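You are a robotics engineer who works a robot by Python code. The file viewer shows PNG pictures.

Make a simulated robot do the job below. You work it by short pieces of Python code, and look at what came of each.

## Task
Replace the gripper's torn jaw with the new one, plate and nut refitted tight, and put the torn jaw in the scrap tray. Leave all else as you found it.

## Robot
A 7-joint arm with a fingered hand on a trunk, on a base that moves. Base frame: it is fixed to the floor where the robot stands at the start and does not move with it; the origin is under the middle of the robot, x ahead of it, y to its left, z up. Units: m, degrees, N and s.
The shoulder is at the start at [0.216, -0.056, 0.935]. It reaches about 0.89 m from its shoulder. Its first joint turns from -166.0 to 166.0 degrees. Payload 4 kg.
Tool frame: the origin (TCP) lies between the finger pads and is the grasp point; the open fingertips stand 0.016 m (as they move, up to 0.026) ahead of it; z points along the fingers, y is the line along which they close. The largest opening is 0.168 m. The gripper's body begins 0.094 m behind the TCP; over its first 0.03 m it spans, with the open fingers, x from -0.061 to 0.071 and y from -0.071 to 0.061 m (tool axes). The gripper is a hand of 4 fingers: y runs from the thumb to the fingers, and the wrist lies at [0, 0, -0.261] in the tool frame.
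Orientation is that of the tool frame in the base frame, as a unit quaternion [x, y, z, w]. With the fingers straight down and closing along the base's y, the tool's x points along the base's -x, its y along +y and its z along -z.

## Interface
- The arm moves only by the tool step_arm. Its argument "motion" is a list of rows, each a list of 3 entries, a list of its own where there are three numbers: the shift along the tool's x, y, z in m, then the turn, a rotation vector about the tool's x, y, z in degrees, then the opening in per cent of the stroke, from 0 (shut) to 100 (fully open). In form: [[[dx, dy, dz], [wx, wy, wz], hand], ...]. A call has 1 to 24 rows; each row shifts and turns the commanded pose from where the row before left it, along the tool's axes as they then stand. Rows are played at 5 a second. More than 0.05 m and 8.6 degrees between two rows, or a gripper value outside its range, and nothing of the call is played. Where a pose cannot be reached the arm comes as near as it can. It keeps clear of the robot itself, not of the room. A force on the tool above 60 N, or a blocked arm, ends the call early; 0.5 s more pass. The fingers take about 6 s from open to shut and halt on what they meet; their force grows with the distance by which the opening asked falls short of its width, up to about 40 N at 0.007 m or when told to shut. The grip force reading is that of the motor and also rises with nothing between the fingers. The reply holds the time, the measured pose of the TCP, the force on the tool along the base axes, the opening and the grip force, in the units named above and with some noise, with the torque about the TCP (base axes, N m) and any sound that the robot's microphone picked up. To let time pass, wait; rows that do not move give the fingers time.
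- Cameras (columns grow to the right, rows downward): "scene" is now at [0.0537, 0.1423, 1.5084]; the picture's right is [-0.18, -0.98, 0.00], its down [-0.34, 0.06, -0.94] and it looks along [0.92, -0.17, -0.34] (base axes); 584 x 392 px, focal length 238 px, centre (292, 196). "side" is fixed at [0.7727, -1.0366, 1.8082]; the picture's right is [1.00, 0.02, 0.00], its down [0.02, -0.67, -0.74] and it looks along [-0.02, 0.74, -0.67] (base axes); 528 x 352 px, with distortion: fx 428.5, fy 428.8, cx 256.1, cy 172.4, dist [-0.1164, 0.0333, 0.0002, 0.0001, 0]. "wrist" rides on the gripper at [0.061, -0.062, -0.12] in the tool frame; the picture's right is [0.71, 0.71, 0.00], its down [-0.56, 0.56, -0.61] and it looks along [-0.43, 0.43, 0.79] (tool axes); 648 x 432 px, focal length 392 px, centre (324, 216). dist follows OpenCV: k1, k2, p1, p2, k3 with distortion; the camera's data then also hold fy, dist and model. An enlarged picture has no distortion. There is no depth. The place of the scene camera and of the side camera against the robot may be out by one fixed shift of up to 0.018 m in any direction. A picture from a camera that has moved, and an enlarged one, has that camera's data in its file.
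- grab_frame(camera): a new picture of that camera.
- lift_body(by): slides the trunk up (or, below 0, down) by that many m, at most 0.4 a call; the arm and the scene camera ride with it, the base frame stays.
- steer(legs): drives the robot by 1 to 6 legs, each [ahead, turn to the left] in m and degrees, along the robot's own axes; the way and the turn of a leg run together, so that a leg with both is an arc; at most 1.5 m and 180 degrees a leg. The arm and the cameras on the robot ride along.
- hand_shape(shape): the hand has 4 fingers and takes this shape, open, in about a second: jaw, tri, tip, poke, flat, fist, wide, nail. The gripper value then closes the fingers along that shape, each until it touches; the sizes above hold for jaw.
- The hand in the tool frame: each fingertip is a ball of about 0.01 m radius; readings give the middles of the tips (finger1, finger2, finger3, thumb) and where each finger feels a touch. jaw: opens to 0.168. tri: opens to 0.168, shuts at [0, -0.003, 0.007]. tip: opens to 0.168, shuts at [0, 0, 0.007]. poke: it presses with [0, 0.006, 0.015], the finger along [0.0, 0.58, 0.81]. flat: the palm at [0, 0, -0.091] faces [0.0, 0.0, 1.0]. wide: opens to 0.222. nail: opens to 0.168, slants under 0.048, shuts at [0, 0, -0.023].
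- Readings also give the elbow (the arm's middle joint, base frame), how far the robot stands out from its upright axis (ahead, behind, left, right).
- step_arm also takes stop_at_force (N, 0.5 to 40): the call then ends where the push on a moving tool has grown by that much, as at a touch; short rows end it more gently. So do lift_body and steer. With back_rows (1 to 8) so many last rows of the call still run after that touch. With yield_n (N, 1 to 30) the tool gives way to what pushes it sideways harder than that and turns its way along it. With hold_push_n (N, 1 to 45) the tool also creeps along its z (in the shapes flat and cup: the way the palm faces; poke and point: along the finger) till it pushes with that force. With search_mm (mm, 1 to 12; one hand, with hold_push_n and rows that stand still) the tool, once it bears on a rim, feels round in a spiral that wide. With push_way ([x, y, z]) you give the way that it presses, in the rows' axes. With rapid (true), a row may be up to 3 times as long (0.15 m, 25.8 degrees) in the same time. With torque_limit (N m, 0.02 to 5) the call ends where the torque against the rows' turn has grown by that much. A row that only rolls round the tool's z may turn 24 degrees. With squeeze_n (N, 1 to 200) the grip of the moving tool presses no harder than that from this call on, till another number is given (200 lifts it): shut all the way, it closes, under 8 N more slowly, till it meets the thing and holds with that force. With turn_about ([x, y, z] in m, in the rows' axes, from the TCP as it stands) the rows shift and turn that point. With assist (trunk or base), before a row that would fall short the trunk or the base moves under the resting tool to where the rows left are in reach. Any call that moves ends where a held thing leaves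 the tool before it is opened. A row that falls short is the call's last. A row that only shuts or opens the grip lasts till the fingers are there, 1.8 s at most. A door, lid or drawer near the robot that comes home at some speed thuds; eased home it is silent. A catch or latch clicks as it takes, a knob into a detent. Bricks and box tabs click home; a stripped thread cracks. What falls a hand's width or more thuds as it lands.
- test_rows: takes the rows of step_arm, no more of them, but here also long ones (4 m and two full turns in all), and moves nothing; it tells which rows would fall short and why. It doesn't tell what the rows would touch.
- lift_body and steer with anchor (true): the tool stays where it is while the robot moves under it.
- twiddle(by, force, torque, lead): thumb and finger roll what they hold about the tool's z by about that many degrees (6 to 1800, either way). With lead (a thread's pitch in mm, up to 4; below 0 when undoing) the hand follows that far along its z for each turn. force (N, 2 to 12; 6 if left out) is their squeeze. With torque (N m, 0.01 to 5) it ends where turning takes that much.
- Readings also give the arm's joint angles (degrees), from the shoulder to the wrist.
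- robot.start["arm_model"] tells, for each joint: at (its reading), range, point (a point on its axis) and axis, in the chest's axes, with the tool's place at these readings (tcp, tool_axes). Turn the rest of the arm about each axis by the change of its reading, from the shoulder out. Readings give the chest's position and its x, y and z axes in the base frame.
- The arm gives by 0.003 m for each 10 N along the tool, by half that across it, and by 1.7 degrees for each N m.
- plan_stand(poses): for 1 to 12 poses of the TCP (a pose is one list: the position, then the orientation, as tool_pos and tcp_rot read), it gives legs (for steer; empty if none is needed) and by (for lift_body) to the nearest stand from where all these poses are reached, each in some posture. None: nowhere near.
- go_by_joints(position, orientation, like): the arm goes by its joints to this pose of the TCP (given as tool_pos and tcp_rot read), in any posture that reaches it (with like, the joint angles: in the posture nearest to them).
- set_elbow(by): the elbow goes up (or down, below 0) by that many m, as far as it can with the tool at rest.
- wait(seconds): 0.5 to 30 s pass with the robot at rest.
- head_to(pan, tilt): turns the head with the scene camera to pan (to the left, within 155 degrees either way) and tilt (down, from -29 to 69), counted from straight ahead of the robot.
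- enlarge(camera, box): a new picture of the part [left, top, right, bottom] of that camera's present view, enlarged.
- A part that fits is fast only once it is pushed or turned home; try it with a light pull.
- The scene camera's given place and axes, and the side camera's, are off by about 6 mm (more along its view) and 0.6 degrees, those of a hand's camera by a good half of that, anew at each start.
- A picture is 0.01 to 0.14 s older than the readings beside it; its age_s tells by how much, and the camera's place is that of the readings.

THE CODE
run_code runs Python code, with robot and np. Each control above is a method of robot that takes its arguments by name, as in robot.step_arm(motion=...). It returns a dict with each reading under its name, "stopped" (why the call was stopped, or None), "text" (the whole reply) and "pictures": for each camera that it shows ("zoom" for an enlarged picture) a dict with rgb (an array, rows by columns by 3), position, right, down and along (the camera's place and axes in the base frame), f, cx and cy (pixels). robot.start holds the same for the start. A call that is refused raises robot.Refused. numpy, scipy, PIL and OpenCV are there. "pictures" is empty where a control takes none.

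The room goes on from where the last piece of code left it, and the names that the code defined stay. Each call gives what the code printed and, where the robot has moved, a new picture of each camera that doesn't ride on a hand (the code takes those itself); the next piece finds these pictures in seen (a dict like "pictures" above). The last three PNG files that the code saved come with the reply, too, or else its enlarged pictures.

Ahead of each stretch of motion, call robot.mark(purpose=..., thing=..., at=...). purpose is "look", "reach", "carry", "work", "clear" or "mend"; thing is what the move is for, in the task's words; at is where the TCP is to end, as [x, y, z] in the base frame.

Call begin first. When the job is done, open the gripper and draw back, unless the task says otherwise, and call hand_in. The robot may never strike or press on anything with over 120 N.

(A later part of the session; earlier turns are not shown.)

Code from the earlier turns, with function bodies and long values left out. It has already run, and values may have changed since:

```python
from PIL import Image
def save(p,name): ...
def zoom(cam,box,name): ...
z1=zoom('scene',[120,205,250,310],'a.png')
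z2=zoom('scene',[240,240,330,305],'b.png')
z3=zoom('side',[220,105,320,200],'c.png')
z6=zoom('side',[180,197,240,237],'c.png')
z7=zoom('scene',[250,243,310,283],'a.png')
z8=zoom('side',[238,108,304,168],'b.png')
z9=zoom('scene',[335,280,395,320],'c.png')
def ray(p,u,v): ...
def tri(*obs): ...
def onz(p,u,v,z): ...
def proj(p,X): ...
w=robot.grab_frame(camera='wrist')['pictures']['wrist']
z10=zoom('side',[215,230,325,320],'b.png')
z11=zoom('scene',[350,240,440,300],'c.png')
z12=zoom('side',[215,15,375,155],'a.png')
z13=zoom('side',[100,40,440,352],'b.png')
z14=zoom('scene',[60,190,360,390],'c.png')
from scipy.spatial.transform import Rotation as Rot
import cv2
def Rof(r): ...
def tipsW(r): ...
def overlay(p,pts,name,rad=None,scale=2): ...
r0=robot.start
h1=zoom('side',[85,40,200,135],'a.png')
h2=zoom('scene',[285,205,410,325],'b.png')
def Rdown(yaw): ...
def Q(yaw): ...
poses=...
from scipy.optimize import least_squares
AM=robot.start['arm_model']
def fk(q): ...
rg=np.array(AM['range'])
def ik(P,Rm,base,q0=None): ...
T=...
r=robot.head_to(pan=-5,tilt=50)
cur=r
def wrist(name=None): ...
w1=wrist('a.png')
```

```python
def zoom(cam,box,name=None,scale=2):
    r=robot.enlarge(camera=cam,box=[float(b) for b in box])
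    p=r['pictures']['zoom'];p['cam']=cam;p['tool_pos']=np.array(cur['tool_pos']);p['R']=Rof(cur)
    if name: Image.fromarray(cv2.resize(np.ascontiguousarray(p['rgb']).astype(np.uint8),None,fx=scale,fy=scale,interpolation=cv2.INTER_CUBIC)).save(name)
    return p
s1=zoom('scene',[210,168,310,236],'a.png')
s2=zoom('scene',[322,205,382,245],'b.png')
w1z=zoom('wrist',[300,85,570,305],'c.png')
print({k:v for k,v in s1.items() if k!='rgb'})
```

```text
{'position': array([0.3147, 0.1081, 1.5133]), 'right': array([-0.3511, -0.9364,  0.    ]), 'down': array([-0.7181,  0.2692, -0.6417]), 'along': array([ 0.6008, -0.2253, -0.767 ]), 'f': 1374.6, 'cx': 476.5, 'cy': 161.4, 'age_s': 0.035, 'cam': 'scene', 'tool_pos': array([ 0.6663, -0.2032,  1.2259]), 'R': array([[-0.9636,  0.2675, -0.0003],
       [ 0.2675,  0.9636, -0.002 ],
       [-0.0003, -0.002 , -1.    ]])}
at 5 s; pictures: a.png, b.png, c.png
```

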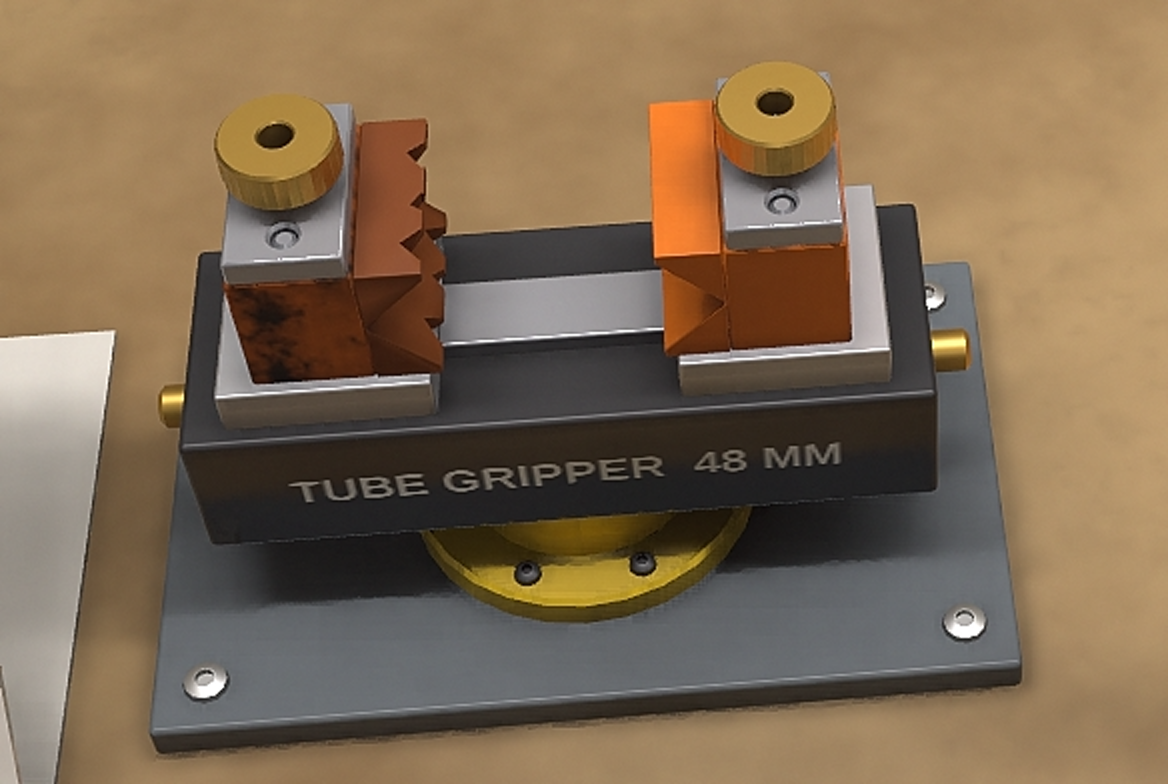

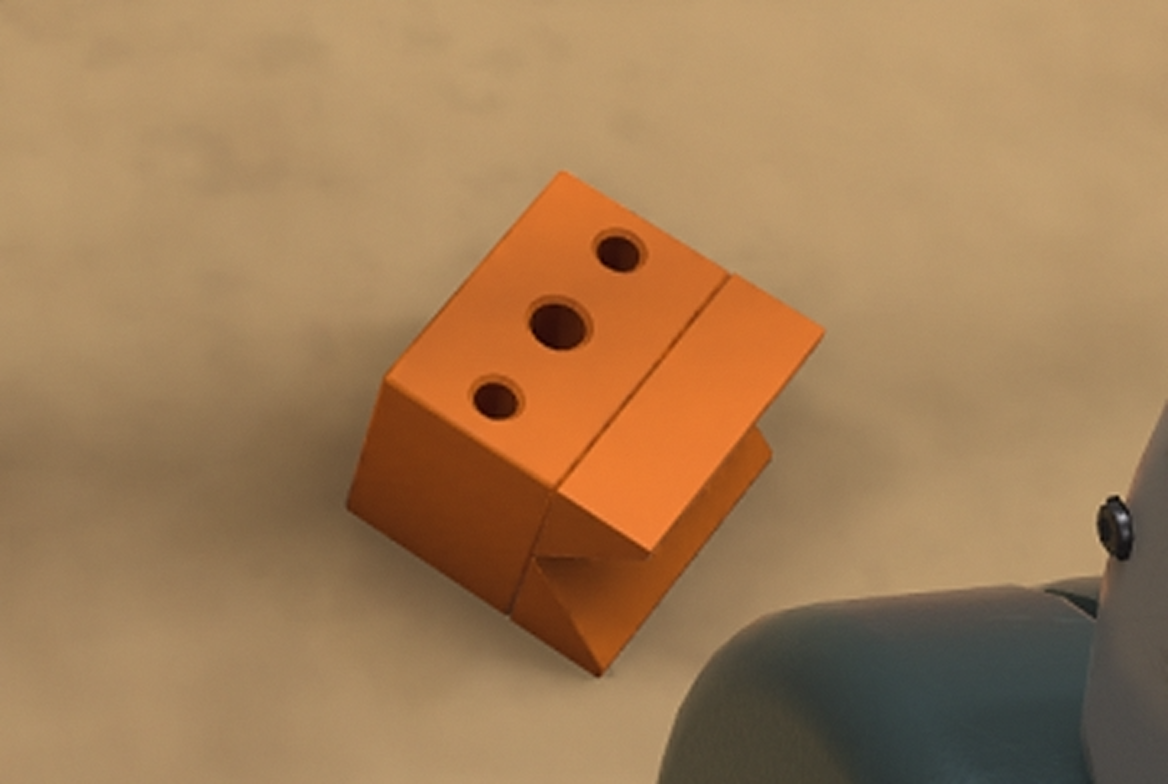

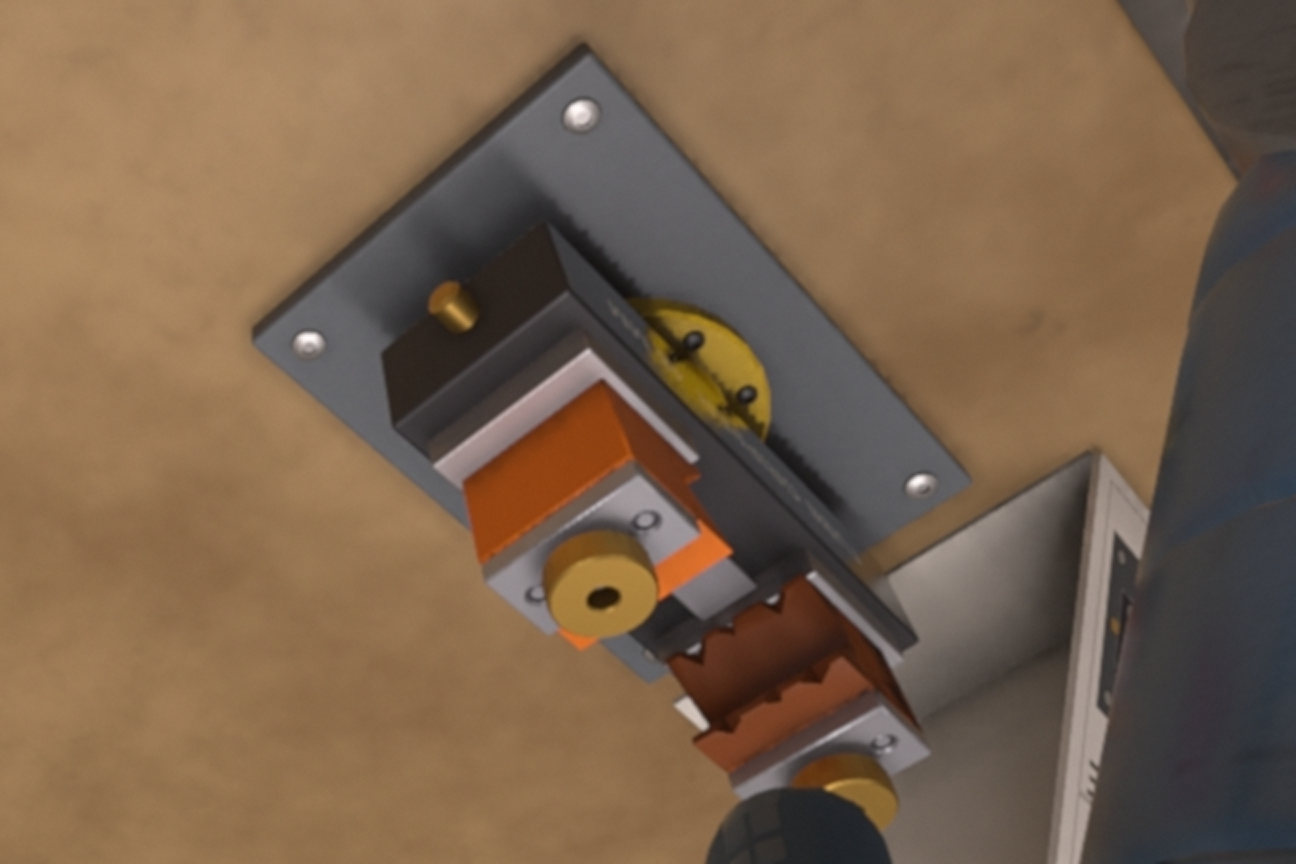

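```python
for p in (z1,z2,z7,z9,z11,z14,h2): p['cam']='scene'
for p in (z3,z6,z8,z10,z12,z13,h1): p['cam']='side'
w['cam']='wrist';w1['cam']='wrist'
s3=zoom('scene',[150,135,300,255],'a.png')
z15=zoom('side',[240,65,320,145],'b.png')
OBS=[]
def ob(n,p,u,v,s=1,sig=1.0): OBS.append((n,p,u/s,v/s,sig))
ob('nutL',z7,152.5,56);ob('nutL',z8,283,51);ob('nutL',s1,275,135,2)
ob('nutR',z7,479.5,71.5);ob('nutR',z8,223,185);ob('nutR',s1,775,101,2);ob('nutR',w1z,603,598,2)
ob('dLn',z7,145,122);ob('dLn',z8,246,69);ob('dLn',s1,284,237,2);ob('dLn',w1z,883,743,2)
ob('dRn',z7,477,139);ob('dRn',z8,186,205);ob('dRn',s1,781,202,2);ob('dRn',w1z,647,520,2)
ob('dRf',z8,258,217);ob('dRf',w1z,537,594,2)
ob('sNR',z2,441,335);ob('sNR',z3,159,283);ob('sNR',s1,965,618,2);ob('sNR',w1z,581,117,2);ob('sNR',w,367,373,2)
ob('sNL',z2,96,313);ob('sNL',s1,205,677,2);ob('sNL',w1z,922,487,2);ob('sNL',w,557,571,2)
ob('sFR',z3,293,310);ob('sFR',s1,929,291,2);ob('sFR',w1z,308,346,2)
ob('h1',z6,265,101);ob('h1',z9,229,220);ob('h1',s2,498,398,2)
ob('h2',z6,287.5,138);ob('h2',s2,560,323,2)
ob('h3',z6,311,175);ob('h3',s2,620,251,2)
ob('c1',z6,298,71);ob('c1',z9,177,206);ob('c1',s2,385,378,2)
ob('c2',z6,364,175);ob('c2',s2,563,170,2)
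ob('c3',z6,226,227);ob('c3',z9,387,215);ob('c3',s2,826,329,2)
ob('c4',z6,164,120);ob('c4',s2,650,551,2)
ob('c3b',z6,237,305);ob('c3b',z9,373,300);ob('c3b',s2,772,459,2)
ob('c4b',z6,175,201);ob('c4b',s2,600,677,2)
CP={'scene':np.zeros(6),'side':np.zeros(6),'wrist':np.zeros(6)}
def corr(p,c=None):
    c=CP[p['cam']] if c is None else c
    M=np.array([p['right'],p['down'],p['along']],float).T
    M2=M@Rot.from_rotvec(c[3:]).as_matrix()
    q=dict(p);q['position']=np.array(p['position'])+M@c[:3];q['right'],q['down'],q['along']=M2.T
    return q
KNOWN=[]  # (pic, X, u, v, sig)
PRI=[]    # (name, direction, value, sig)
def bundle(show=True):
    global PT
    names=sorted({o[0] for o in OBS if sum(1 for k in OBS if k[0]==o[0])>1})
    x0=np.r_[CP['scene'],CP['side'],CP['wrist'],np.concatenate([tri(*[(corr(o[1]),o[2],o[3]) for o in OBS if o[0]==n])[0] for n in names])]
    d=np.radians
    sg=np.r_[.008,.008,.01,d([.5]*3),.01,.01,.012,d([.5]*3),.003,.003,.004,d([.3]*3)]
    use=[o for o in OBS if o[0] in names]
    def f(x):
        C={'scene':x[:6],'side':x[6:12],'wrist':x[12:18]};P=dict(zip(names,x[18:].reshape(-1,3)))
        cache={};res=[]
        for n,p,u,v,s in use:
            if id(p) not in cache: cache[id(p)]=corr(p,C[p['cam']])
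            res+=list((proj(cache[id(p)],P[n])-[u,v])/np.hypot(s*0.7,p['f']*0.0006))
        for p,X,u,v,s in KNOWN: res+=list((proj(corr(p,C[p['cam']]),X)-[u,v])/s)
        for n,dr,val,s in PRI: res.append((P[n]@dr-val)/s)
        # wrist camera: mirror symmetry of fingers 2 and 3
        cw=corr(w,C['wrist']);tw=tipsW(r0)
        res.append(((proj(cw,tw[1])[0]+proj(cw,tw[2])[0])/2-332)/1.0)
        return np.r_[res,x[:18]/sg]
    s=least_squares(f,x0,x_scale=0.001)
    x=s.x;CP.update(scene=x[:6],side=x[6:12],wrist=x[12:18]);PT=dict(zip(names,x[18:].reshape(-1,3)))
    cov=np.linalg.inv(s.jac.T@s.jac);sd=np.sqrt(np.diag(cov))
    if show:
        for i,k in enumerate(CP): print(k,CP[k][:3]*1000,np.degrees(CP[k][3:]),'sd',np.round(sd[6*i:6*i+3]*1000,1))
        for i,n in enumerate(names): print(n,PT[n],np.round(sd[18+3*i:21+3*i]*1000,1))
        e=s.fun[:2*len(use)].reshape(-1,2);print('rms',e.std(),[(use[i][0],use[i][1]['cam'],np.round(e[i],1)) for i in np.argsort(-np.abs(e).max(1))[:4]])
tw=tipsW(r0)
for i,(u,v) in enumerate([(320,496),(609,370),(804,500),(505,642)]): KNOWN.append((h1,tw[i],u/2,v/2,3))
for i,(u,v) in [(0,(706,708)),(1,(304,517)),(2,(482,323))]: KNOWN.append((h2,tw[i],u/2,v/2,4))
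bundle()
```

```text
scene [-2.2446 -3.0464 -1.677 ] [-0.21    0.1202 -0.3243] sd [2.  1.7 2. ]
side [ 3.8029  0.6393 -4.8487] [-0.0822  0.2604  0.138 ] sd [5.9 5.8 4. ]
wrist [-3.499  -0.5221  9.361 ] [-0.0596 -0.0914 -0.0585] sd [0.8 1.8 1.8]
c1 [ 0.6378 -0.176   0.8992] [1.4 1.1 1.8]
c2 [ 0.6636 -0.2222  0.8993] [1.5 1.2 1.9]
c3 [ 0.6213 -0.2459  0.8997] [1.4 1.1 1.8]
c3b [ 0.6214 -0.2461  0.8611] [1.4 1.1 1.9]
c4 [ 0.5957 -0.1992  0.8994] [1.3 1.1 1.8]
c4b [ 0.596  -0.1997  0.8599] [1.4 1.1 2. ]
dLn [0.7962 0.1057 1.0067] [1.6 1.5 1.9]
dRf [ 0.8014 -0.0235  1.0057] [1.6 1.6 2.3]
dRn [ 0.7646 -0.0139  1.0063] [1.4 1.2 1.8]
h1 [ 0.6281 -0.1907  0.8999] [1.4 1.1 1.8]
h2 [ 0.6372 -0.2067  0.8997] [1.4 1.1 1.9]
h3 [ 0.6463 -0.2228  0.8995] [1.4 1.1 1.9]
nutL [0.8151 0.101  1.0226] [1.7 1.5 2. ]
nutR [ 0.7831 -0.0187  1.023 ] [1.4 1.2 1.8]
sFR [ 0.8289 -0.0764  0.8751] [1.7 1.3 2.3]
sNL [0.7671 0.1575 0.875 ] [1.8 1.6 2.4]
sNR [ 0.7139 -0.045   0.8741] [1.4 1.2 2. ]
rms 0.3894677593729907 [('sNL', 'scene', array([ 1. , -0.5])), ('dLn', 'scene', array([-0.8, -1. ])), ('sNR', 'wrist', array([ 0. , -0.9])), ('dRn', 'side', array([ 0.3, -0.8]))]
at 5 s; pictures: a.png, b.png
```

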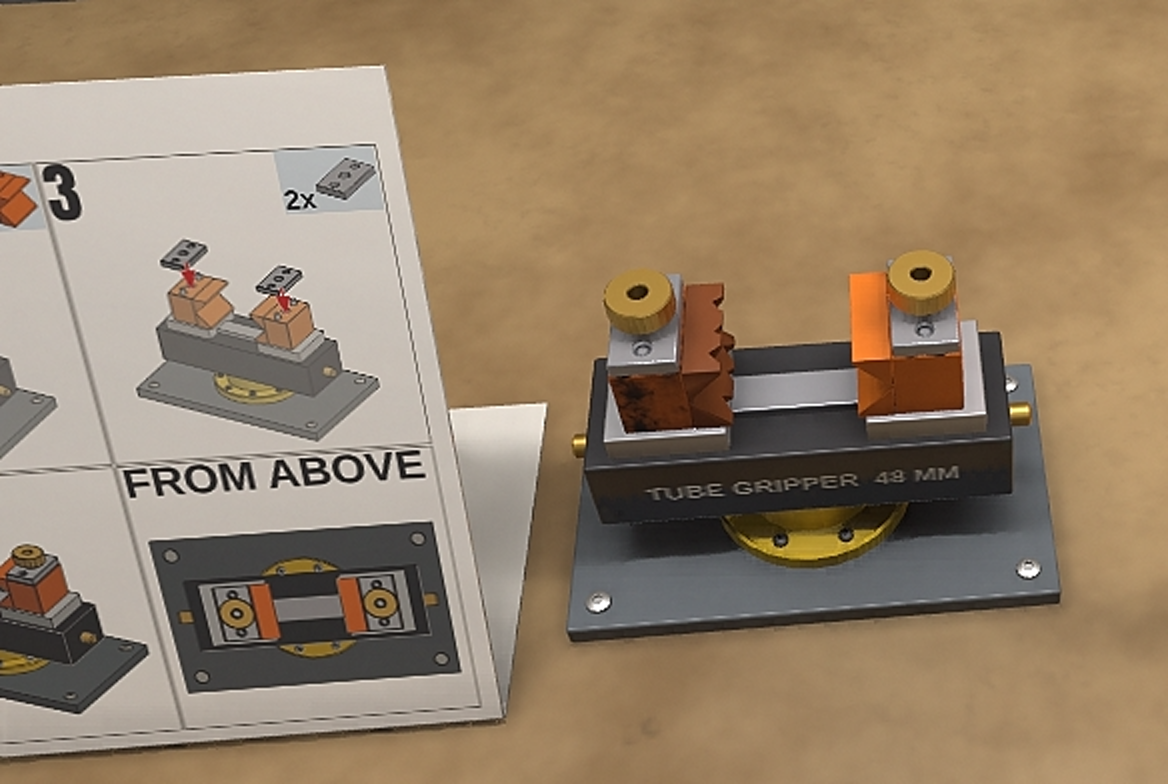

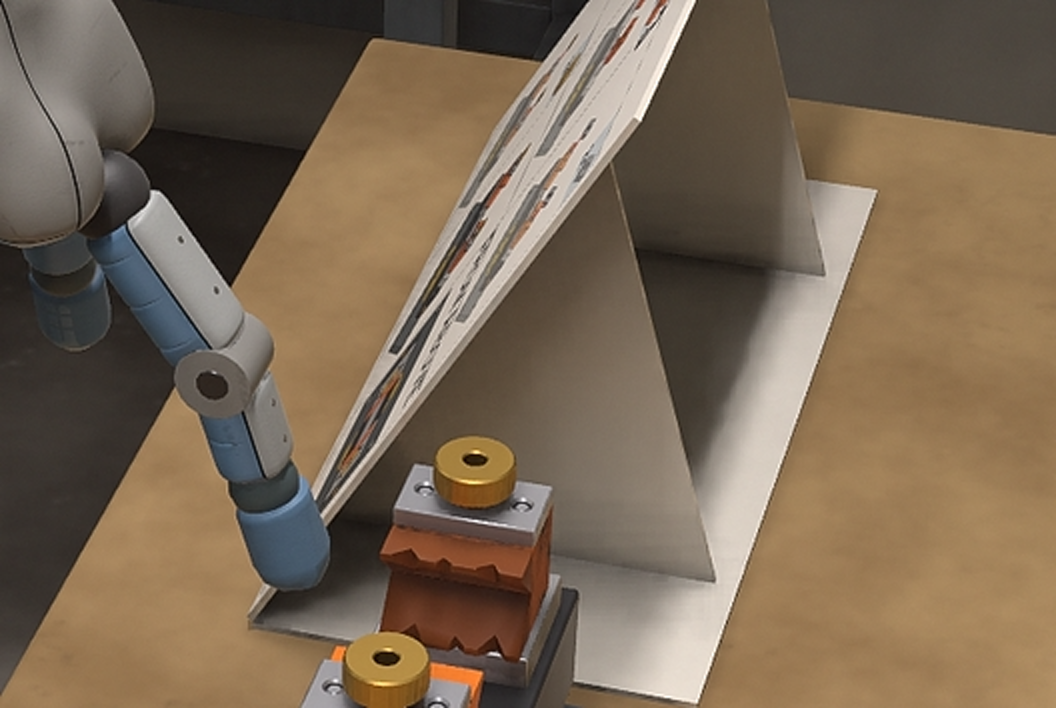

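```python
ob('cardTR',z1,515,50);ob('cardTR',s3,383,66,2);ob('cardTR',z15,634,118,2)
ob('cardBR',z1,490,371);ob('cardBR',s3,502,718,2);ob('cardBR',z15,248,612,2);ob('cardBR',w1z,1100,456,2)
bundle(False)
YAW=-15.0
U=np.array([np.cos(np.radians(YAW)),np.sin(np.radians(YAW)),0]);V=np.array([-U[1],U[0],0]);Z=np.array([0,0,1.])
O=PT['nutL']*[1,1,0]
def F(u,v,z): return O+u*U+v*V+z*Z
def toF(X): d=np.array(X)-O;return np.array([d@U,d@V,d[2]])
for n in PT: print(n,toF(PT[n]))
# commanded pose tracking
cmdP=np.array(cur['tool_pos']);cmdR=Rof(cur);cmdG=100.
def plan(wps,vmax=0.035,wmax=7.0,ease=True,start=None):
    """wps: list of (P,R,grip%) ; returns rows along the polyline, evenly timed with eased ends"""
    P0,R0,G0=start if start else (np.array(cur['tool_pos']),Rof(cur),cmdG)
    pts=[(P0,R0,G0)]+[(np.array(P,float),R,G) for P,R,G in wps]
    seg=[max(np.linalg.norm(b[0]-a[0])/vmax,np.degrees(np.linalg.norm(Rot.from_matrix(a[1].T@b[1]).as_rotvec()))/wmax,1e-6) for a,b in zip(pts,pts[1:])]
    S=np.r_[0,np.cumsum(seg)];L=S[-1]
    n=max(1,int(np.ceil(L)))
    wts=np.ones(n)
    if ease and L>1.0: wts=np.r_[0.5,np.ones(max(0,int(np.ceil(L-1.0)))),0.5]
    ss=np.cumsum(wts)/wts.sum()*L
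    rows=[];Pp,Rp=P0,R0
    for s in ss:
        i=min(np.searchsorted(S,s-1e-9)-1,len(seg)-1);t=min(1,(s-S[i])/seg[i]);a,b=pts[i],pts[i+1]
        P=a[0]+t*(b[0]-a[0]);R=a[1]@Rot.from_rotvec(t*Rot.from_matrix(a[1].T@b[1]).as_rotvec()).as_matrix()
        rows.append([[float(x) for x in Rp.T@(P-Pp)],[float(x) for x in Rot.from_matrix(Rp.T@R).as_rotvec(degrees=True)],float(b[2])])
        Pp,Rp=P,R
    return rows
def yawof(R): return np.degrees(np.arctan2(-R[0,1],R[1,1]))
def rep(r,full=False):
    global cur
    cur=r
    if full: print(r['text'])
    else:
        skip=('elbow','trunk travel','robot x','stands out','chest','head pan','tcp_rot','tool_pos','shape')
        print(' | '.join(l for l in r['text'].split('\n') if not l.startswith(skip)))
    R=Rof(r);print('   F:',toF(r['tool_pos']),'yaw %.2f'%yawof(R),'tilt',np.round(np.degrees([R[:,2]@U,R[:,2]@V]),2),'stopped:',r['stopped'])
    return r
def step(rows,**k):
    global cmdG
    r=robot.step_arm(motion=rows,**k);cmdG=rows[-1][2];return rep(r)
def pc(wd): return float(100*wd/0.168)
def still(n,g): return [[[0,0,0],[0,0,0],float(g)] for _ in range(n)]
def mark(p,t,at): robot.mark(purpose=p,thing=t,at=[float(x) for x in at])
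mark('reach','nut',F(0,0,1.025))
rep(robot.hand_shape(shape='tip'))
rows=plan([(F(-0.005,-0.035,1.075),Rdown(YAW),pc(0.052))],vmax=0.03)
print(len(rows),robot.test_rows(motion=rows)['text'])
step(rows)
w2=wrist('a.png')
s4=zoom('scene',[160,70,310,220],'b.png')
z16=zoom('side',[205,30,345,170],'c.png')
```

```text
c1 [-0.0993 -0.3129  0.8984]
c2 [-0.0625 -0.3508  0.8984]
c3 [-0.0972 -0.3847  0.8987]
c3b [-0.097  -0.3848  0.8601]
c4 [-0.1339 -0.3462  0.8986]
c4b [-0.1336 -0.3466  0.8589]
cardBR [-0.1153  0.0829  0.8668]
cardTR [0.0352 0.0825 1.1237]
dLn [-0.0195 -0.0004  1.0064]
dRf [ 0.0191 -0.1234  1.0052]
dRn [-0.019  -0.1237  1.0058]
h1 [-0.1049 -0.3296  0.899 ]
h2 [-0.0919 -0.3428  0.8988]
h3 [-0.079  -0.3559  0.8986]
nutL [0.     0.     1.0222]
nutR [ 0.0002 -0.1236  1.0225]
sFR [ 0.0593 -0.1675  0.8743]
sNL [-0.0609  0.0422  0.8746]
sNR [-0.0599 -0.1669  0.8734]
t: 5.6 | force: [0.4, 0.1, 0.7] | moment: [0.01, 0.02, 0.01] | width: 0.168 | grasp_force: 0.1 | fingertips: [[0.1221, -0.0007, -0.0114], [-0.0002, 0.0927, 0.007], [-0.1224, 0.0002, -0.0102], [0.0, -0.0931, 0.007]] | joint angles: [19.6, -20.7, -10.0, 76.3, 0.0, 113.7, -88.9]
   F: [-0.0645 -0.3317  1.2259] yaw -15.40 tilt [ 0.01 -0.11] stopped: None
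13 every row is in reach
fingertips at the last pose, as now bent (base frame): [[0.684, 0.101, 1.087], [0.826, 0.159, 1.069], [0.919, 0.037, 1.087], [0.777, -0.021, 1.069]]
t: 8.6 | force: [-0.5, 0.5, 0.0] | moment: [0.02, -0.03, 0.01] | width: 0.0511 | grasp_force: 0.0 | fingertips: [[0.1245, 0.0005, -0.0131], [-0.0002, 0.0349, 0.007], [-0.1239, -0.0002, -0.0125], [0.0005, -0.0349, 0.0069]] | joint angles: [-10.6, -25.5, 8.2, 87.9, -2.5, 83.9, -51.9] | joints allow a turn about the tool's z of: [240.0, -190.0]
   F: [-0.0033 -0.0325  1.0738] yaw -15.06 tilt [-0.16  0.33] stopped: None
at 9 s; pictures: scene, side, a.png, b.png, c.png
```

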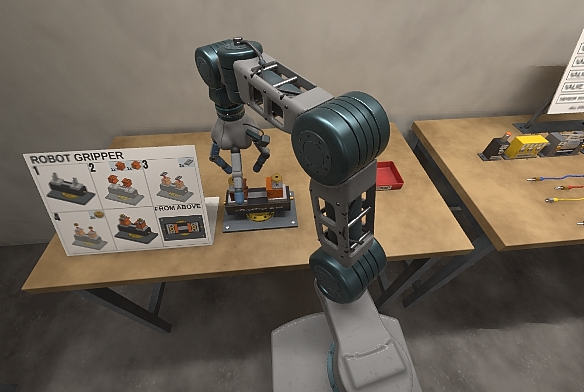

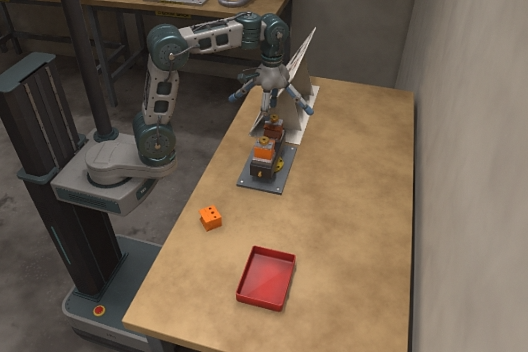

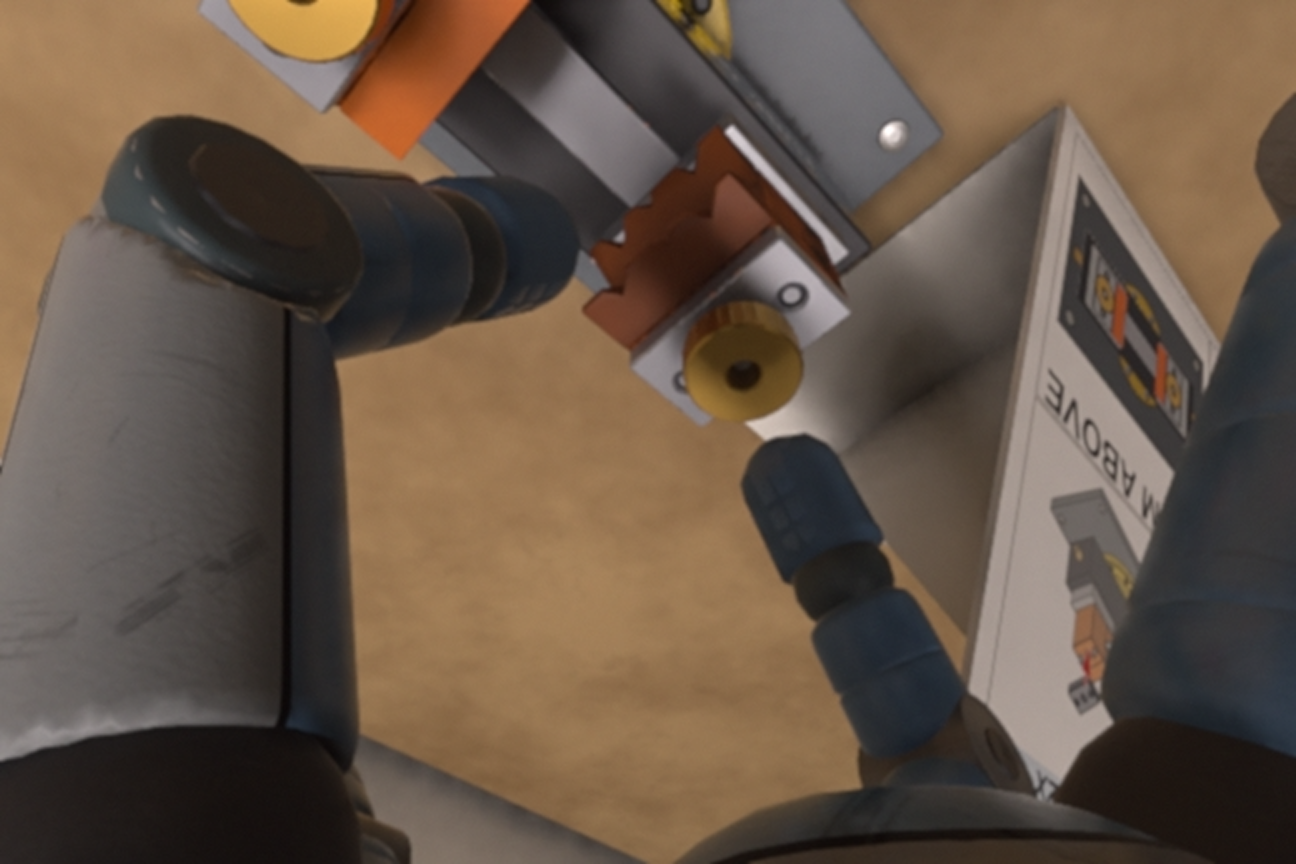

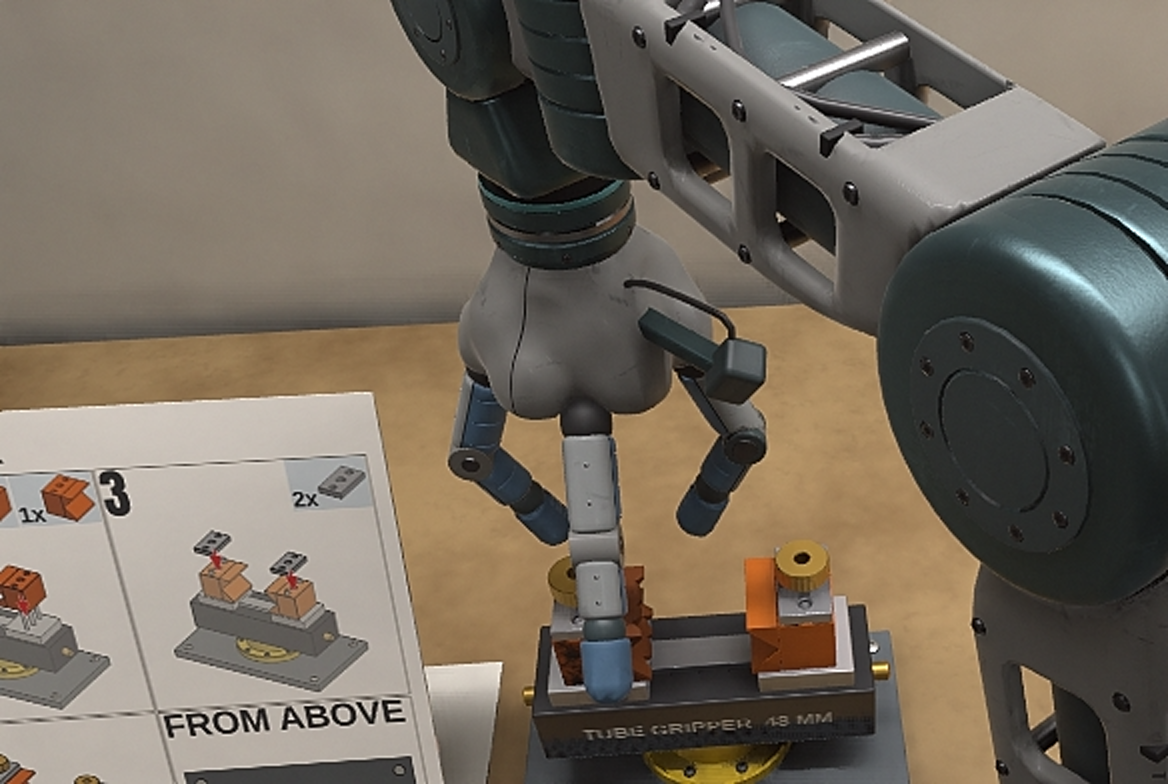

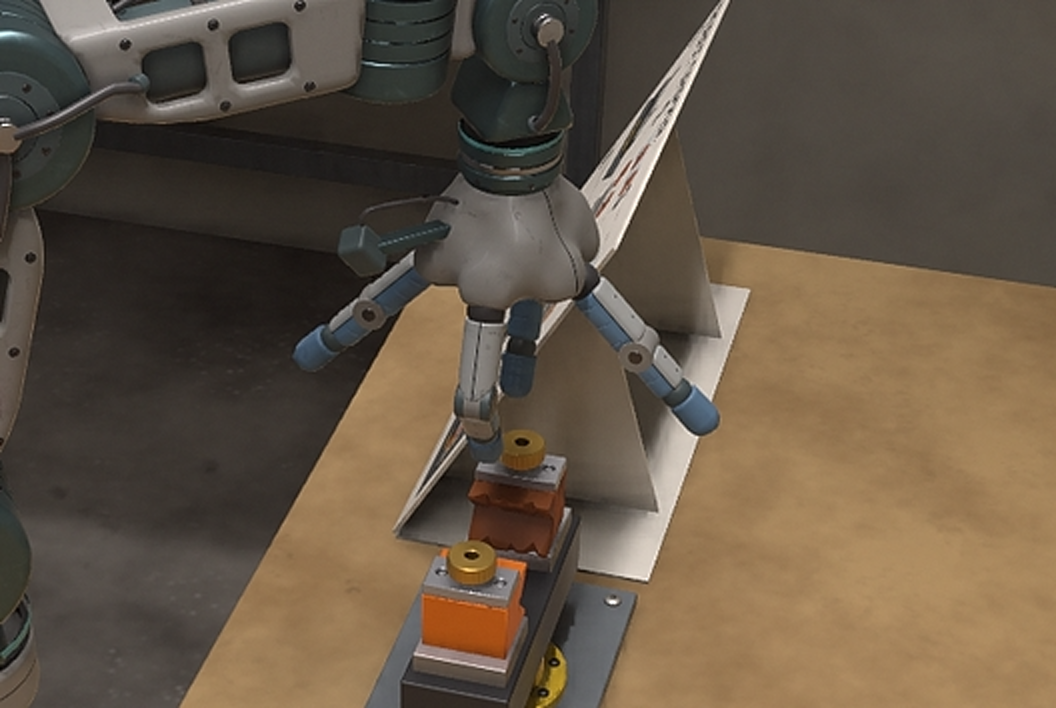

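```python
r2=cur
w2z=zoom('wrist',[210,50,480,290],'a.png')
s5=zoom('scene',[200,135,280,190],'b.png')
overlay(corr(s5),list(tipsW(cur)),'b.png',0.01)
overlay(corr(w2z),list(tipsW(cur)),'a.png',0.01)
w2y=zoom('wrist',[285,100,445,220],'c.png')
for n in ['nutL','dLn','sNL']: print(n,proj(corr(w2z),PT[n])*2,proj(corr(w2y),PT[n])*2)
def onplane(p,u,v,P0,n):
    o,d=ray(corr(p),u,v);return o+d*((P0-o)@n)/(d@n)
def toT(X,r=None):
    r=r or cur;return Rof(r).T@(np.array(X)-r['tool_pos'])
for uv in [(448,463),(470,463),(745,445),(766,440),(548,523),(698,514),(458,335)]:
    print(uv,toT(onplane(s4,uv[0]/2,uv[1]/2,np.array(cur['tool_pos']),U)))
```

```text
nutL [748.9221 481.6708] [705.8441 603.3417]
dLn [840.5665 336.6786] [889.133  313.3571]
sNL [1021.827    55.3441] [1251.6539 -249.3118]
(448, 463) [ 0.0002  0.0777 -0.0332]
(470, 463) [ 0.0002  0.0673 -0.0325]
(745, 445) [ 0.     -0.0667 -0.0345]
(766, 440) [ 0.     -0.0772 -0.0369]
(548, 523) [0.     0.0381 0.0105]
(698, 514) [-0.0001 -0.039   0.0103]
(458, 335) [ 0.0004  0.0549 -0.1064]
at 9 s; pictures: b.png, a.png, c.png
```

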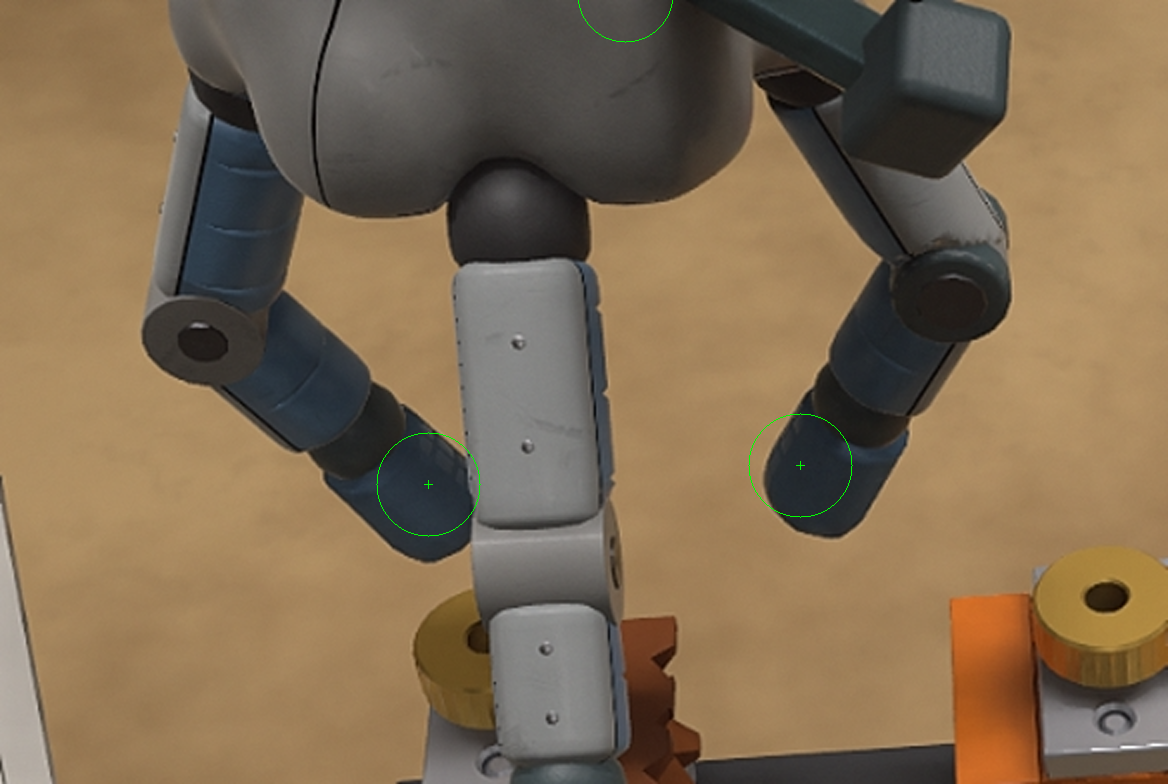

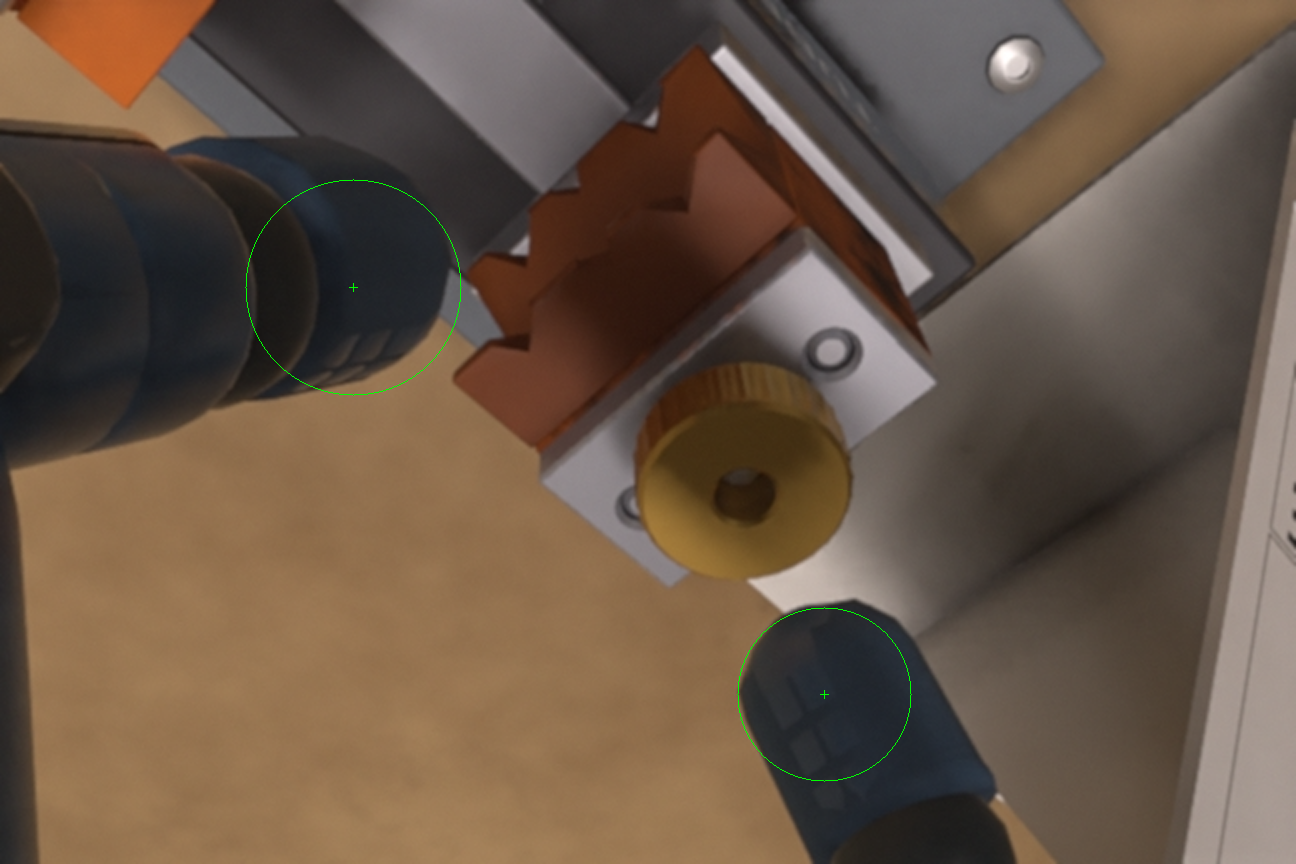

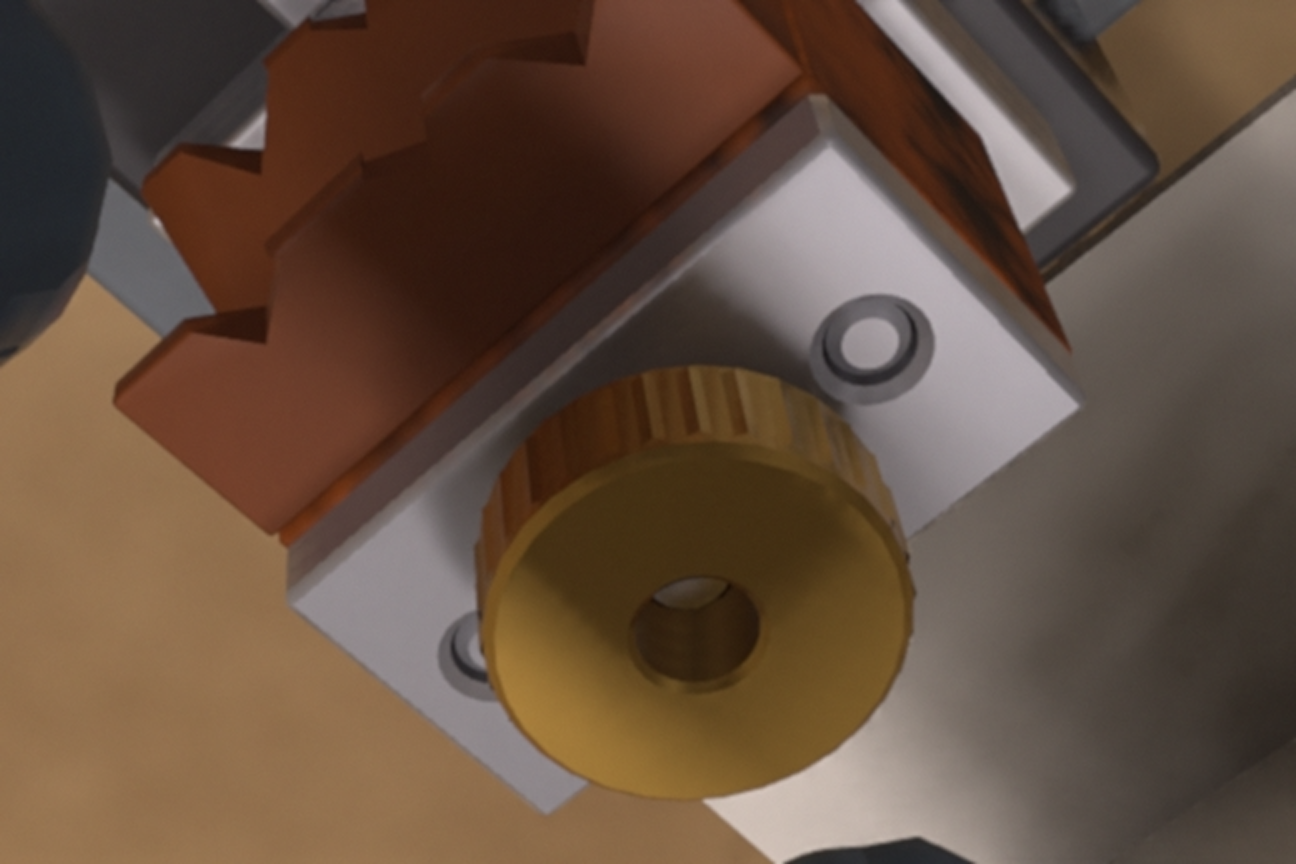

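```python
ob('nutL',w2y,697,634,2);ob('dLn',w2y,872,349,2);ob('sNL',w2z,1017,66,2);ob('dLf',w2y,497,654,2,sig=4);ob('dLf',z8,314,81);ob('dLf',z15,523,506,2)
ob('cardBR',w2,1068,109,2)
# plate top corners
ob('pLa',w2y,828,135,2,3);ob('pLa',s1,346,260,2,2);ob('pLa',z15,394,506,2,2)
ob('pLb',w2y,1084,406,2,3);ob('pLb',s1,221,265,2,2);ob('pLb',z15,414,464,2,2)
ob('pLc',w2y,548,814,2,3);ob('pLc',z15,553,487,2,2)
ob('pLd',w2y,290,603,2,3);ob('pLd',s1,352,104,2,2);ob('pLd',z15,535,531,2,2)
ob('lipRf',w2z,128,108,2);ob('lipRf',s1,650,103,2);ob('lipRf',z8,287,193)
ob('lipLf',w2y,114,405,2);ob('lipLf',s1,427,119,2)
ob('carLb',w2z,932,276,2,2);ob('carLb',s1,215,397,2,2)
ob('carLa',w2z,712,56,2,2);ob('carLa',s1,432,384,2,2)
bundle()
for n in PT: print(n,toF(PT[n]))
c=corr(w2y);zt_=PT['nutL'][2]
a=onz(c,480,625,zt_-0.001) if False else None
for uv in [(482,630),(913,610),(697,436),(690,800),(630,634),(765,634)]: print(uv,toF(onz(c,uv[0]/2,uv[1]/2,zt_)))
```

```text
Traceback (most recent call last):
  File "code14", line 12, in <module>
    bundle()
    ~~~~~~^^
  File "code11", line 37, in bundle
    x0=np.r_[CP['scene'],CP['side'],CP['wrist'],np.concatenate([tri(*[(corr(o[1]),o[2],o[3]) for o in OBS if o[0]==n])[0] for n in names])]
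                                                                       ~~~~^^^^^^
  File "code11", line 27, in corr
    c=CP[p['cam']] if c is None else c
         ~^^^^^^^
KeyError: 'cam'
at 9 s; pictures: none, as the robot has not moved
```

```python
w2['cam']='wrist'
def wrist(name=None,scale=2):
    p=robot.grab_frame(camera='wrist')['pictures']['wrist']
    p['tool_pos']=np.array(cur['tool_pos']);p['R']=Rof(cur);p['cam']='wrist'
    if name: Image.fromarray(cv2.resize(np.ascontiguousarray(p['rgb']).astype(np.uint8),None,fx=scale,fy=scale,interpolation=cv2.INTER_CUBIC)).save(name)
    return p
bundle()
for n in PT: print(n,toF(PT[n]))
c=corr(w2y);zt_=PT['nutL'][2]
for uv in [(482,630),(913,610),(697,436),(690,800),(630,634),(765,634)]: print(uv,toF(onz(c,uv[0]/2,uv[1]/2,zt_)))
for p in (w2,w2z,w2y): print(toT(p['position']),Rof(cur).T@p['along'],Rof(cur).T@p['right'])
for p in (w,): print(toT(p['position'],r0),Rof(r0).T@p['along'],Rof(r0).T@p['right'])
```

```text
scene [-4.2053 -4.3613 -2.5425] [-0.259   0.2186 -0.2458] sd [1.8 1.4 1.5]
side [ 4.5165 -2.2498 -9.9107] [-0.2424  0.2978  0.0224] sd [4.5 4.4 3.3]
wrist [-2.7115 -1.6881  8.9614] [-0.2646 -0.3093 -0.0563] sd [0.5 1.4 1.7]
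c1 [ 0.6391 -0.1762  0.8977] [1.2 0.8 1.7]
c2 [ 0.6649 -0.2227  0.8979] [1.3 0.9 1.8]
c3 [ 0.6224 -0.2464  0.8981] [1.2 0.9 1.7]
c3b [ 0.6226 -0.2466  0.8592] [1.3 0.9 1.8]
c4 [ 0.5968 -0.1996  0.8979] [1.2 0.9 1.7]
c4b [ 0.5971 -0.2001  0.8581] [1.2 0.9 1.9]
carLa [0.7833 0.0802 0.9534] [1.4 1.  2.5]
carLb [0.7948 0.1335 0.9575] [1.4 1.2 2.4]
cardBR [0.7279 0.2127 0.8652] [1.2 1.3 2.2]
cardTR [0.8723 0.1725 1.1242] [1.7 1.2 1.9]
dLf [0.8347 0.0969 1.0051] [1.4 1.1 2.1]
dLn [0.7983 0.106  1.0059] [1.3 1.  1.8]
dRf [ 0.8029 -0.0232  1.0048] [1.4 1.4 2.3]
dRn [ 0.766  -0.0136  1.0056] [1.2 0.8 1.7]
h1 [ 0.6293 -0.1909  0.8983] [1.2 0.8 1.7]
h2 [ 0.6385 -0.2072  0.8983] [1.2 0.9 1.8]
h3 [ 0.6475 -0.2233  0.8981] [1.2 0.9 1.8]
lipLf [0.8342 0.0626 0.9971] [1.6 0.9 2.4]
lipRf [0.8181 0.006  0.9981] [1.3 0.8 1.9]
nutL [0.8167 0.1014 1.0221] [1.4 1.  1.8]
nutR [ 0.7845 -0.0184  1.0225] [1.2 0.8 1.7]
pLa [0.7868 0.0938 1.0051] [1.3 1.  2. ]
pLb [0.7947 0.1225 1.0052] [1.3 1.1 2. ]
pLc [0.8464 0.1089 1.0046] [1.7 1.3 2.5]
pLd [0.8387 0.0805 1.0049] [1.5 1.  2.2]
sFR [ 0.8309 -0.0765  0.8738] [1.4 0.9 2.2]
sNL [0.7696 0.1583 0.8735] [1.2 1.1 2.2]
sNR [ 0.7156 -0.0449  0.8727] [1.2 0.8 1.9]
rms 0.5259837702298563 [('cardBR', 'scene', array([-2.1, -0.9])), ('cardBR', 'wrist', array([-0.6, -1.6])), ('sNL', 'wrist', array([ 1.5, -0.8])), ('cardTR', 'scene', array([-0.8,  1.4]))]
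c1 [-0.0978 -0.3127  0.8977]
c2 [-0.0609 -0.351   0.8979]
c3 [-0.0958 -0.3848  0.8981]
c3b [-0.0956 -0.385   0.8592]
c4 [-0.1326 -0.3462  0.8979]
c4b [-0.1322 -0.3467  0.8581]
carLa [-0.0249 -0.0277  0.9534]
carLb [-0.0276  0.0268  0.9575]
cardBR [-0.1127  0.0859  0.8652]
cardTR [0.0371 0.0845 1.1242]
dLf [0.0205 0.0017 1.0051]
dLn [-0.0171  0.0011  1.0059]
dRf [ 0.0208 -0.1225  1.0048]
dRn [-0.0173 -0.1228  1.0056]
h1 [-0.1035 -0.3295  0.8983]
h2 [-0.0904 -0.3428  0.8983]
h3 [-0.0775 -0.356   0.8981]
lipLf [ 0.0288 -0.0316  0.9971]
lipRf [ 0.028  -0.0904  0.9981]
nutL [0.0019 0.0015 1.0221]
nutR [ 0.0018 -0.1227  1.0225]
pLa [-0.0251 -0.0137  1.0051]
pLb [-0.0249  0.0161  1.0052]
pLc [0.0286 0.0164 1.0046]
pLd [ 0.0285 -0.0131  1.0049]
sFR [ 0.0616 -0.1668  0.8738]
sNL [-0.0584  0.0441  0.8735]
sNR [-0.0579 -0.1661  0.8727]
(482, 630) [ 0.0123 -0.0095  1.0221]
(913, 610) [-0.0101  0.0106  1.0221]
(697, 436) [-0.0086 -0.0106  1.0221]
(690, 800) [0.0118 0.0122 1.0221]
(630, 634) [ 0.0052 -0.0019  1.0221]
(765, 634) [-0.0015  0.0048  1.0221]
[ 0.0616 -0.0619 -0.1211] [-0.4329  0.4321  0.7911] [0.7075 0.7066 0.0012]
[ 0.0616 -0.0619 -0.1211] [-0.4329  0.4321  0.7911] [0.7075 0.7066 0.0012]
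[ 0.0616 -0.0619 -0.1211] [-0.4329  0.4321  0.7911] [0.7075 0.7066 0.0012]
[ 0.061  -0.0609 -0.1206] [-0.4348  0.4354  0.7882] [ 0.7075  0.7067 -0.0001]
at 9 s; pictures: none, as the robot has not moved
```

```python
for i in range(3):
    p=wrist();print(p['position'],p['along'],p['right'],p['age_s'])
print(w2['position'],w2['along'],w2['right'])
print(cur['text']); print(cur.keys()); print([a for a in dir(robot) if not a.startswith('_')])
```

```text
[0.7275 0.0255 1.1947] [ 0.5294  0.3097 -0.7898] [-0.4996  0.8662  0.0048] 0.028
[0.7275 0.0255 1.1947] [ 0.5294  0.3097 -0.7898] [-0.4996  0.8662  0.0048] 0.028
[0.7275 0.0255 1.1947] [ 0.5294  0.3097 -0.7898] [-0.4996  0.8662  0.0048] 0.028
[0.7275 0.0255 1.1947] [ 0.5294  0.3097 -0.7898] [-0.4996  0.8662  0.0048]
t: 8.6
tool_pos: [0.8029, 0.07, 1.0738]
tcp_rot: [0.131, 0.991, 0.003, -0.001]
force: [-0.5, 0.5, 0.0]
moment: [0.02, -0.03, 0.01]
width: 0.0511
grasp_force: 0.0
shape: tip
fingertips: [[0.1245, 0.0005, -0.0131], [-0.0002, 0.0349, 0.007], [-0.1239, -0.0002, -0.0125], [0.0005, -0.0349, 0.0069]]
joint angles: [-10.6, -25.5, 8.2, 87.9, -2.5, 83.9, -51.9]
elbow: [0.5339, -0.0367, 1.3276]
joints allow a turn about the tool's z of: [240.0, -190.0]
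trunk travel left (down, up): [-0.559, 0.031]
robot x, y, heading: [0.2429, -0.0327, -15.3]
stands out: [0.65, 0.255, 0.328, 0.267]
chest position: [0.2432, -0.0325, 1.075]
chest axes: [[0.9638, -0.2665, 0.0], [0.2665, 0.9638, -0.0002], [0.0001, 0.0002, 1.0]]
head pan, tilt: [-5.1, 50.1]
dict_keys(['stopped', 'text', 't', 'tool_pos', 'tcp_rot', 'force', 'moment', 'width', 'grasp_force', 'shape', 'fingertips', 'joint angles', 'elbow', "joints allow a turn about the tool's z of", 'trunk travel left (down, up)', 'robot x, y, heading', 'stands out', 'chest position', 'chest axes', 'head pan, tilt', 'pictures'])
['Refused', 'start']
at 9 s; pictures: none, as the robot has not moved
```

```python
R00=np.array(AM['tool_axes']).T
def orth(M):
    u,s,vt=np.linalg.svd(M);return u@vt
CM=orth(R00.T@np.array([w['right'],w['down'],w['along']]).T);CT=np.array([0.0612,-0.0614,-0.1203])
def poseof(p):
    R=orth(np.array([p['right'],p['down'],p['along']]).T)@CM.T
    return np.array(p['position'])-R@CT,R
def pose(show=False):
    P,R=poseof(wrist())
    if show: print('   true F:',toF(P),'yaw %.2f'%yawof(R),'tilt',np.round(np.degrees([R[:,2]@U,R[:,2]@V]),2))
    return P,R
pose(True);print(poseof(w1)[0],w1['tool_pos'])
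def go(wps,vmax=0.035,wmax=7.0,tail=0,ease=True,**k):
    P,R=pose()
    rows=plan(wps,vmax,wmax,ease,start=(P,R,cmdG))
    rows+=still(tail,rows[-1][2])
    assert len(rows)<=24,len(rows)
    r=step(rows,**k);pose(True);return r
NU,NV=0.0018,0.0014
mark('reach','nut',F(NU,NV,1.0245))
go([(F(NU,NV,1.052),Rdown(YAW-22),pc(0.046)),(F(NU,NV,1.0245),Rdown(YAW-25),pc(0.046))],vmax=0.014,wmax=6,tail=2)
w3=zoom('wrist',[190,70,460,290],'a.png')
s6=zoom('scene',[190,145,280,215],'b.png')
z17=zoom('side',[240,85,310,145],'c.png')
```

```text
true F: [-0.0041 -0.0333  1.0742] yaw -14.93 tilt [-0.29  0.08]
[ 0.6651 -0.203   1.2265] [ 0.6663 -0.2032  1.2259]
t: 10.4 | force: [-0.1, 0.0, -0.3] | mean force: [0.29, -0.47, -0.29] | moment: [-0.02, -0.02, -0.02] | width: 0.0458 | grasp_force: 0.1 | fingertips: [[0.1245, 0.0005, -0.0131], [-0.0003, 0.0322, 0.0072], [-0.1239, -0.0002, -0.0125], [-0.0004, -0.0326, 0.0062]] | joint angles: [-16.0, -22.6, 13.0, 91.1, 0.7, 75.9, -27.2] | joints allow a turn about the tool's z of: [210.0, -150.0]
   F: [0.0009 0.0015 1.0248] yaw -40.35 tilt [-0.01 -0.11] stopped: None
   true F: [0.0009 0.0012 1.0259] yaw -40.18 tilt [-0.14 -0.26]
at 10 s; pictures: scene, side, a.png, b.png, c.png
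```

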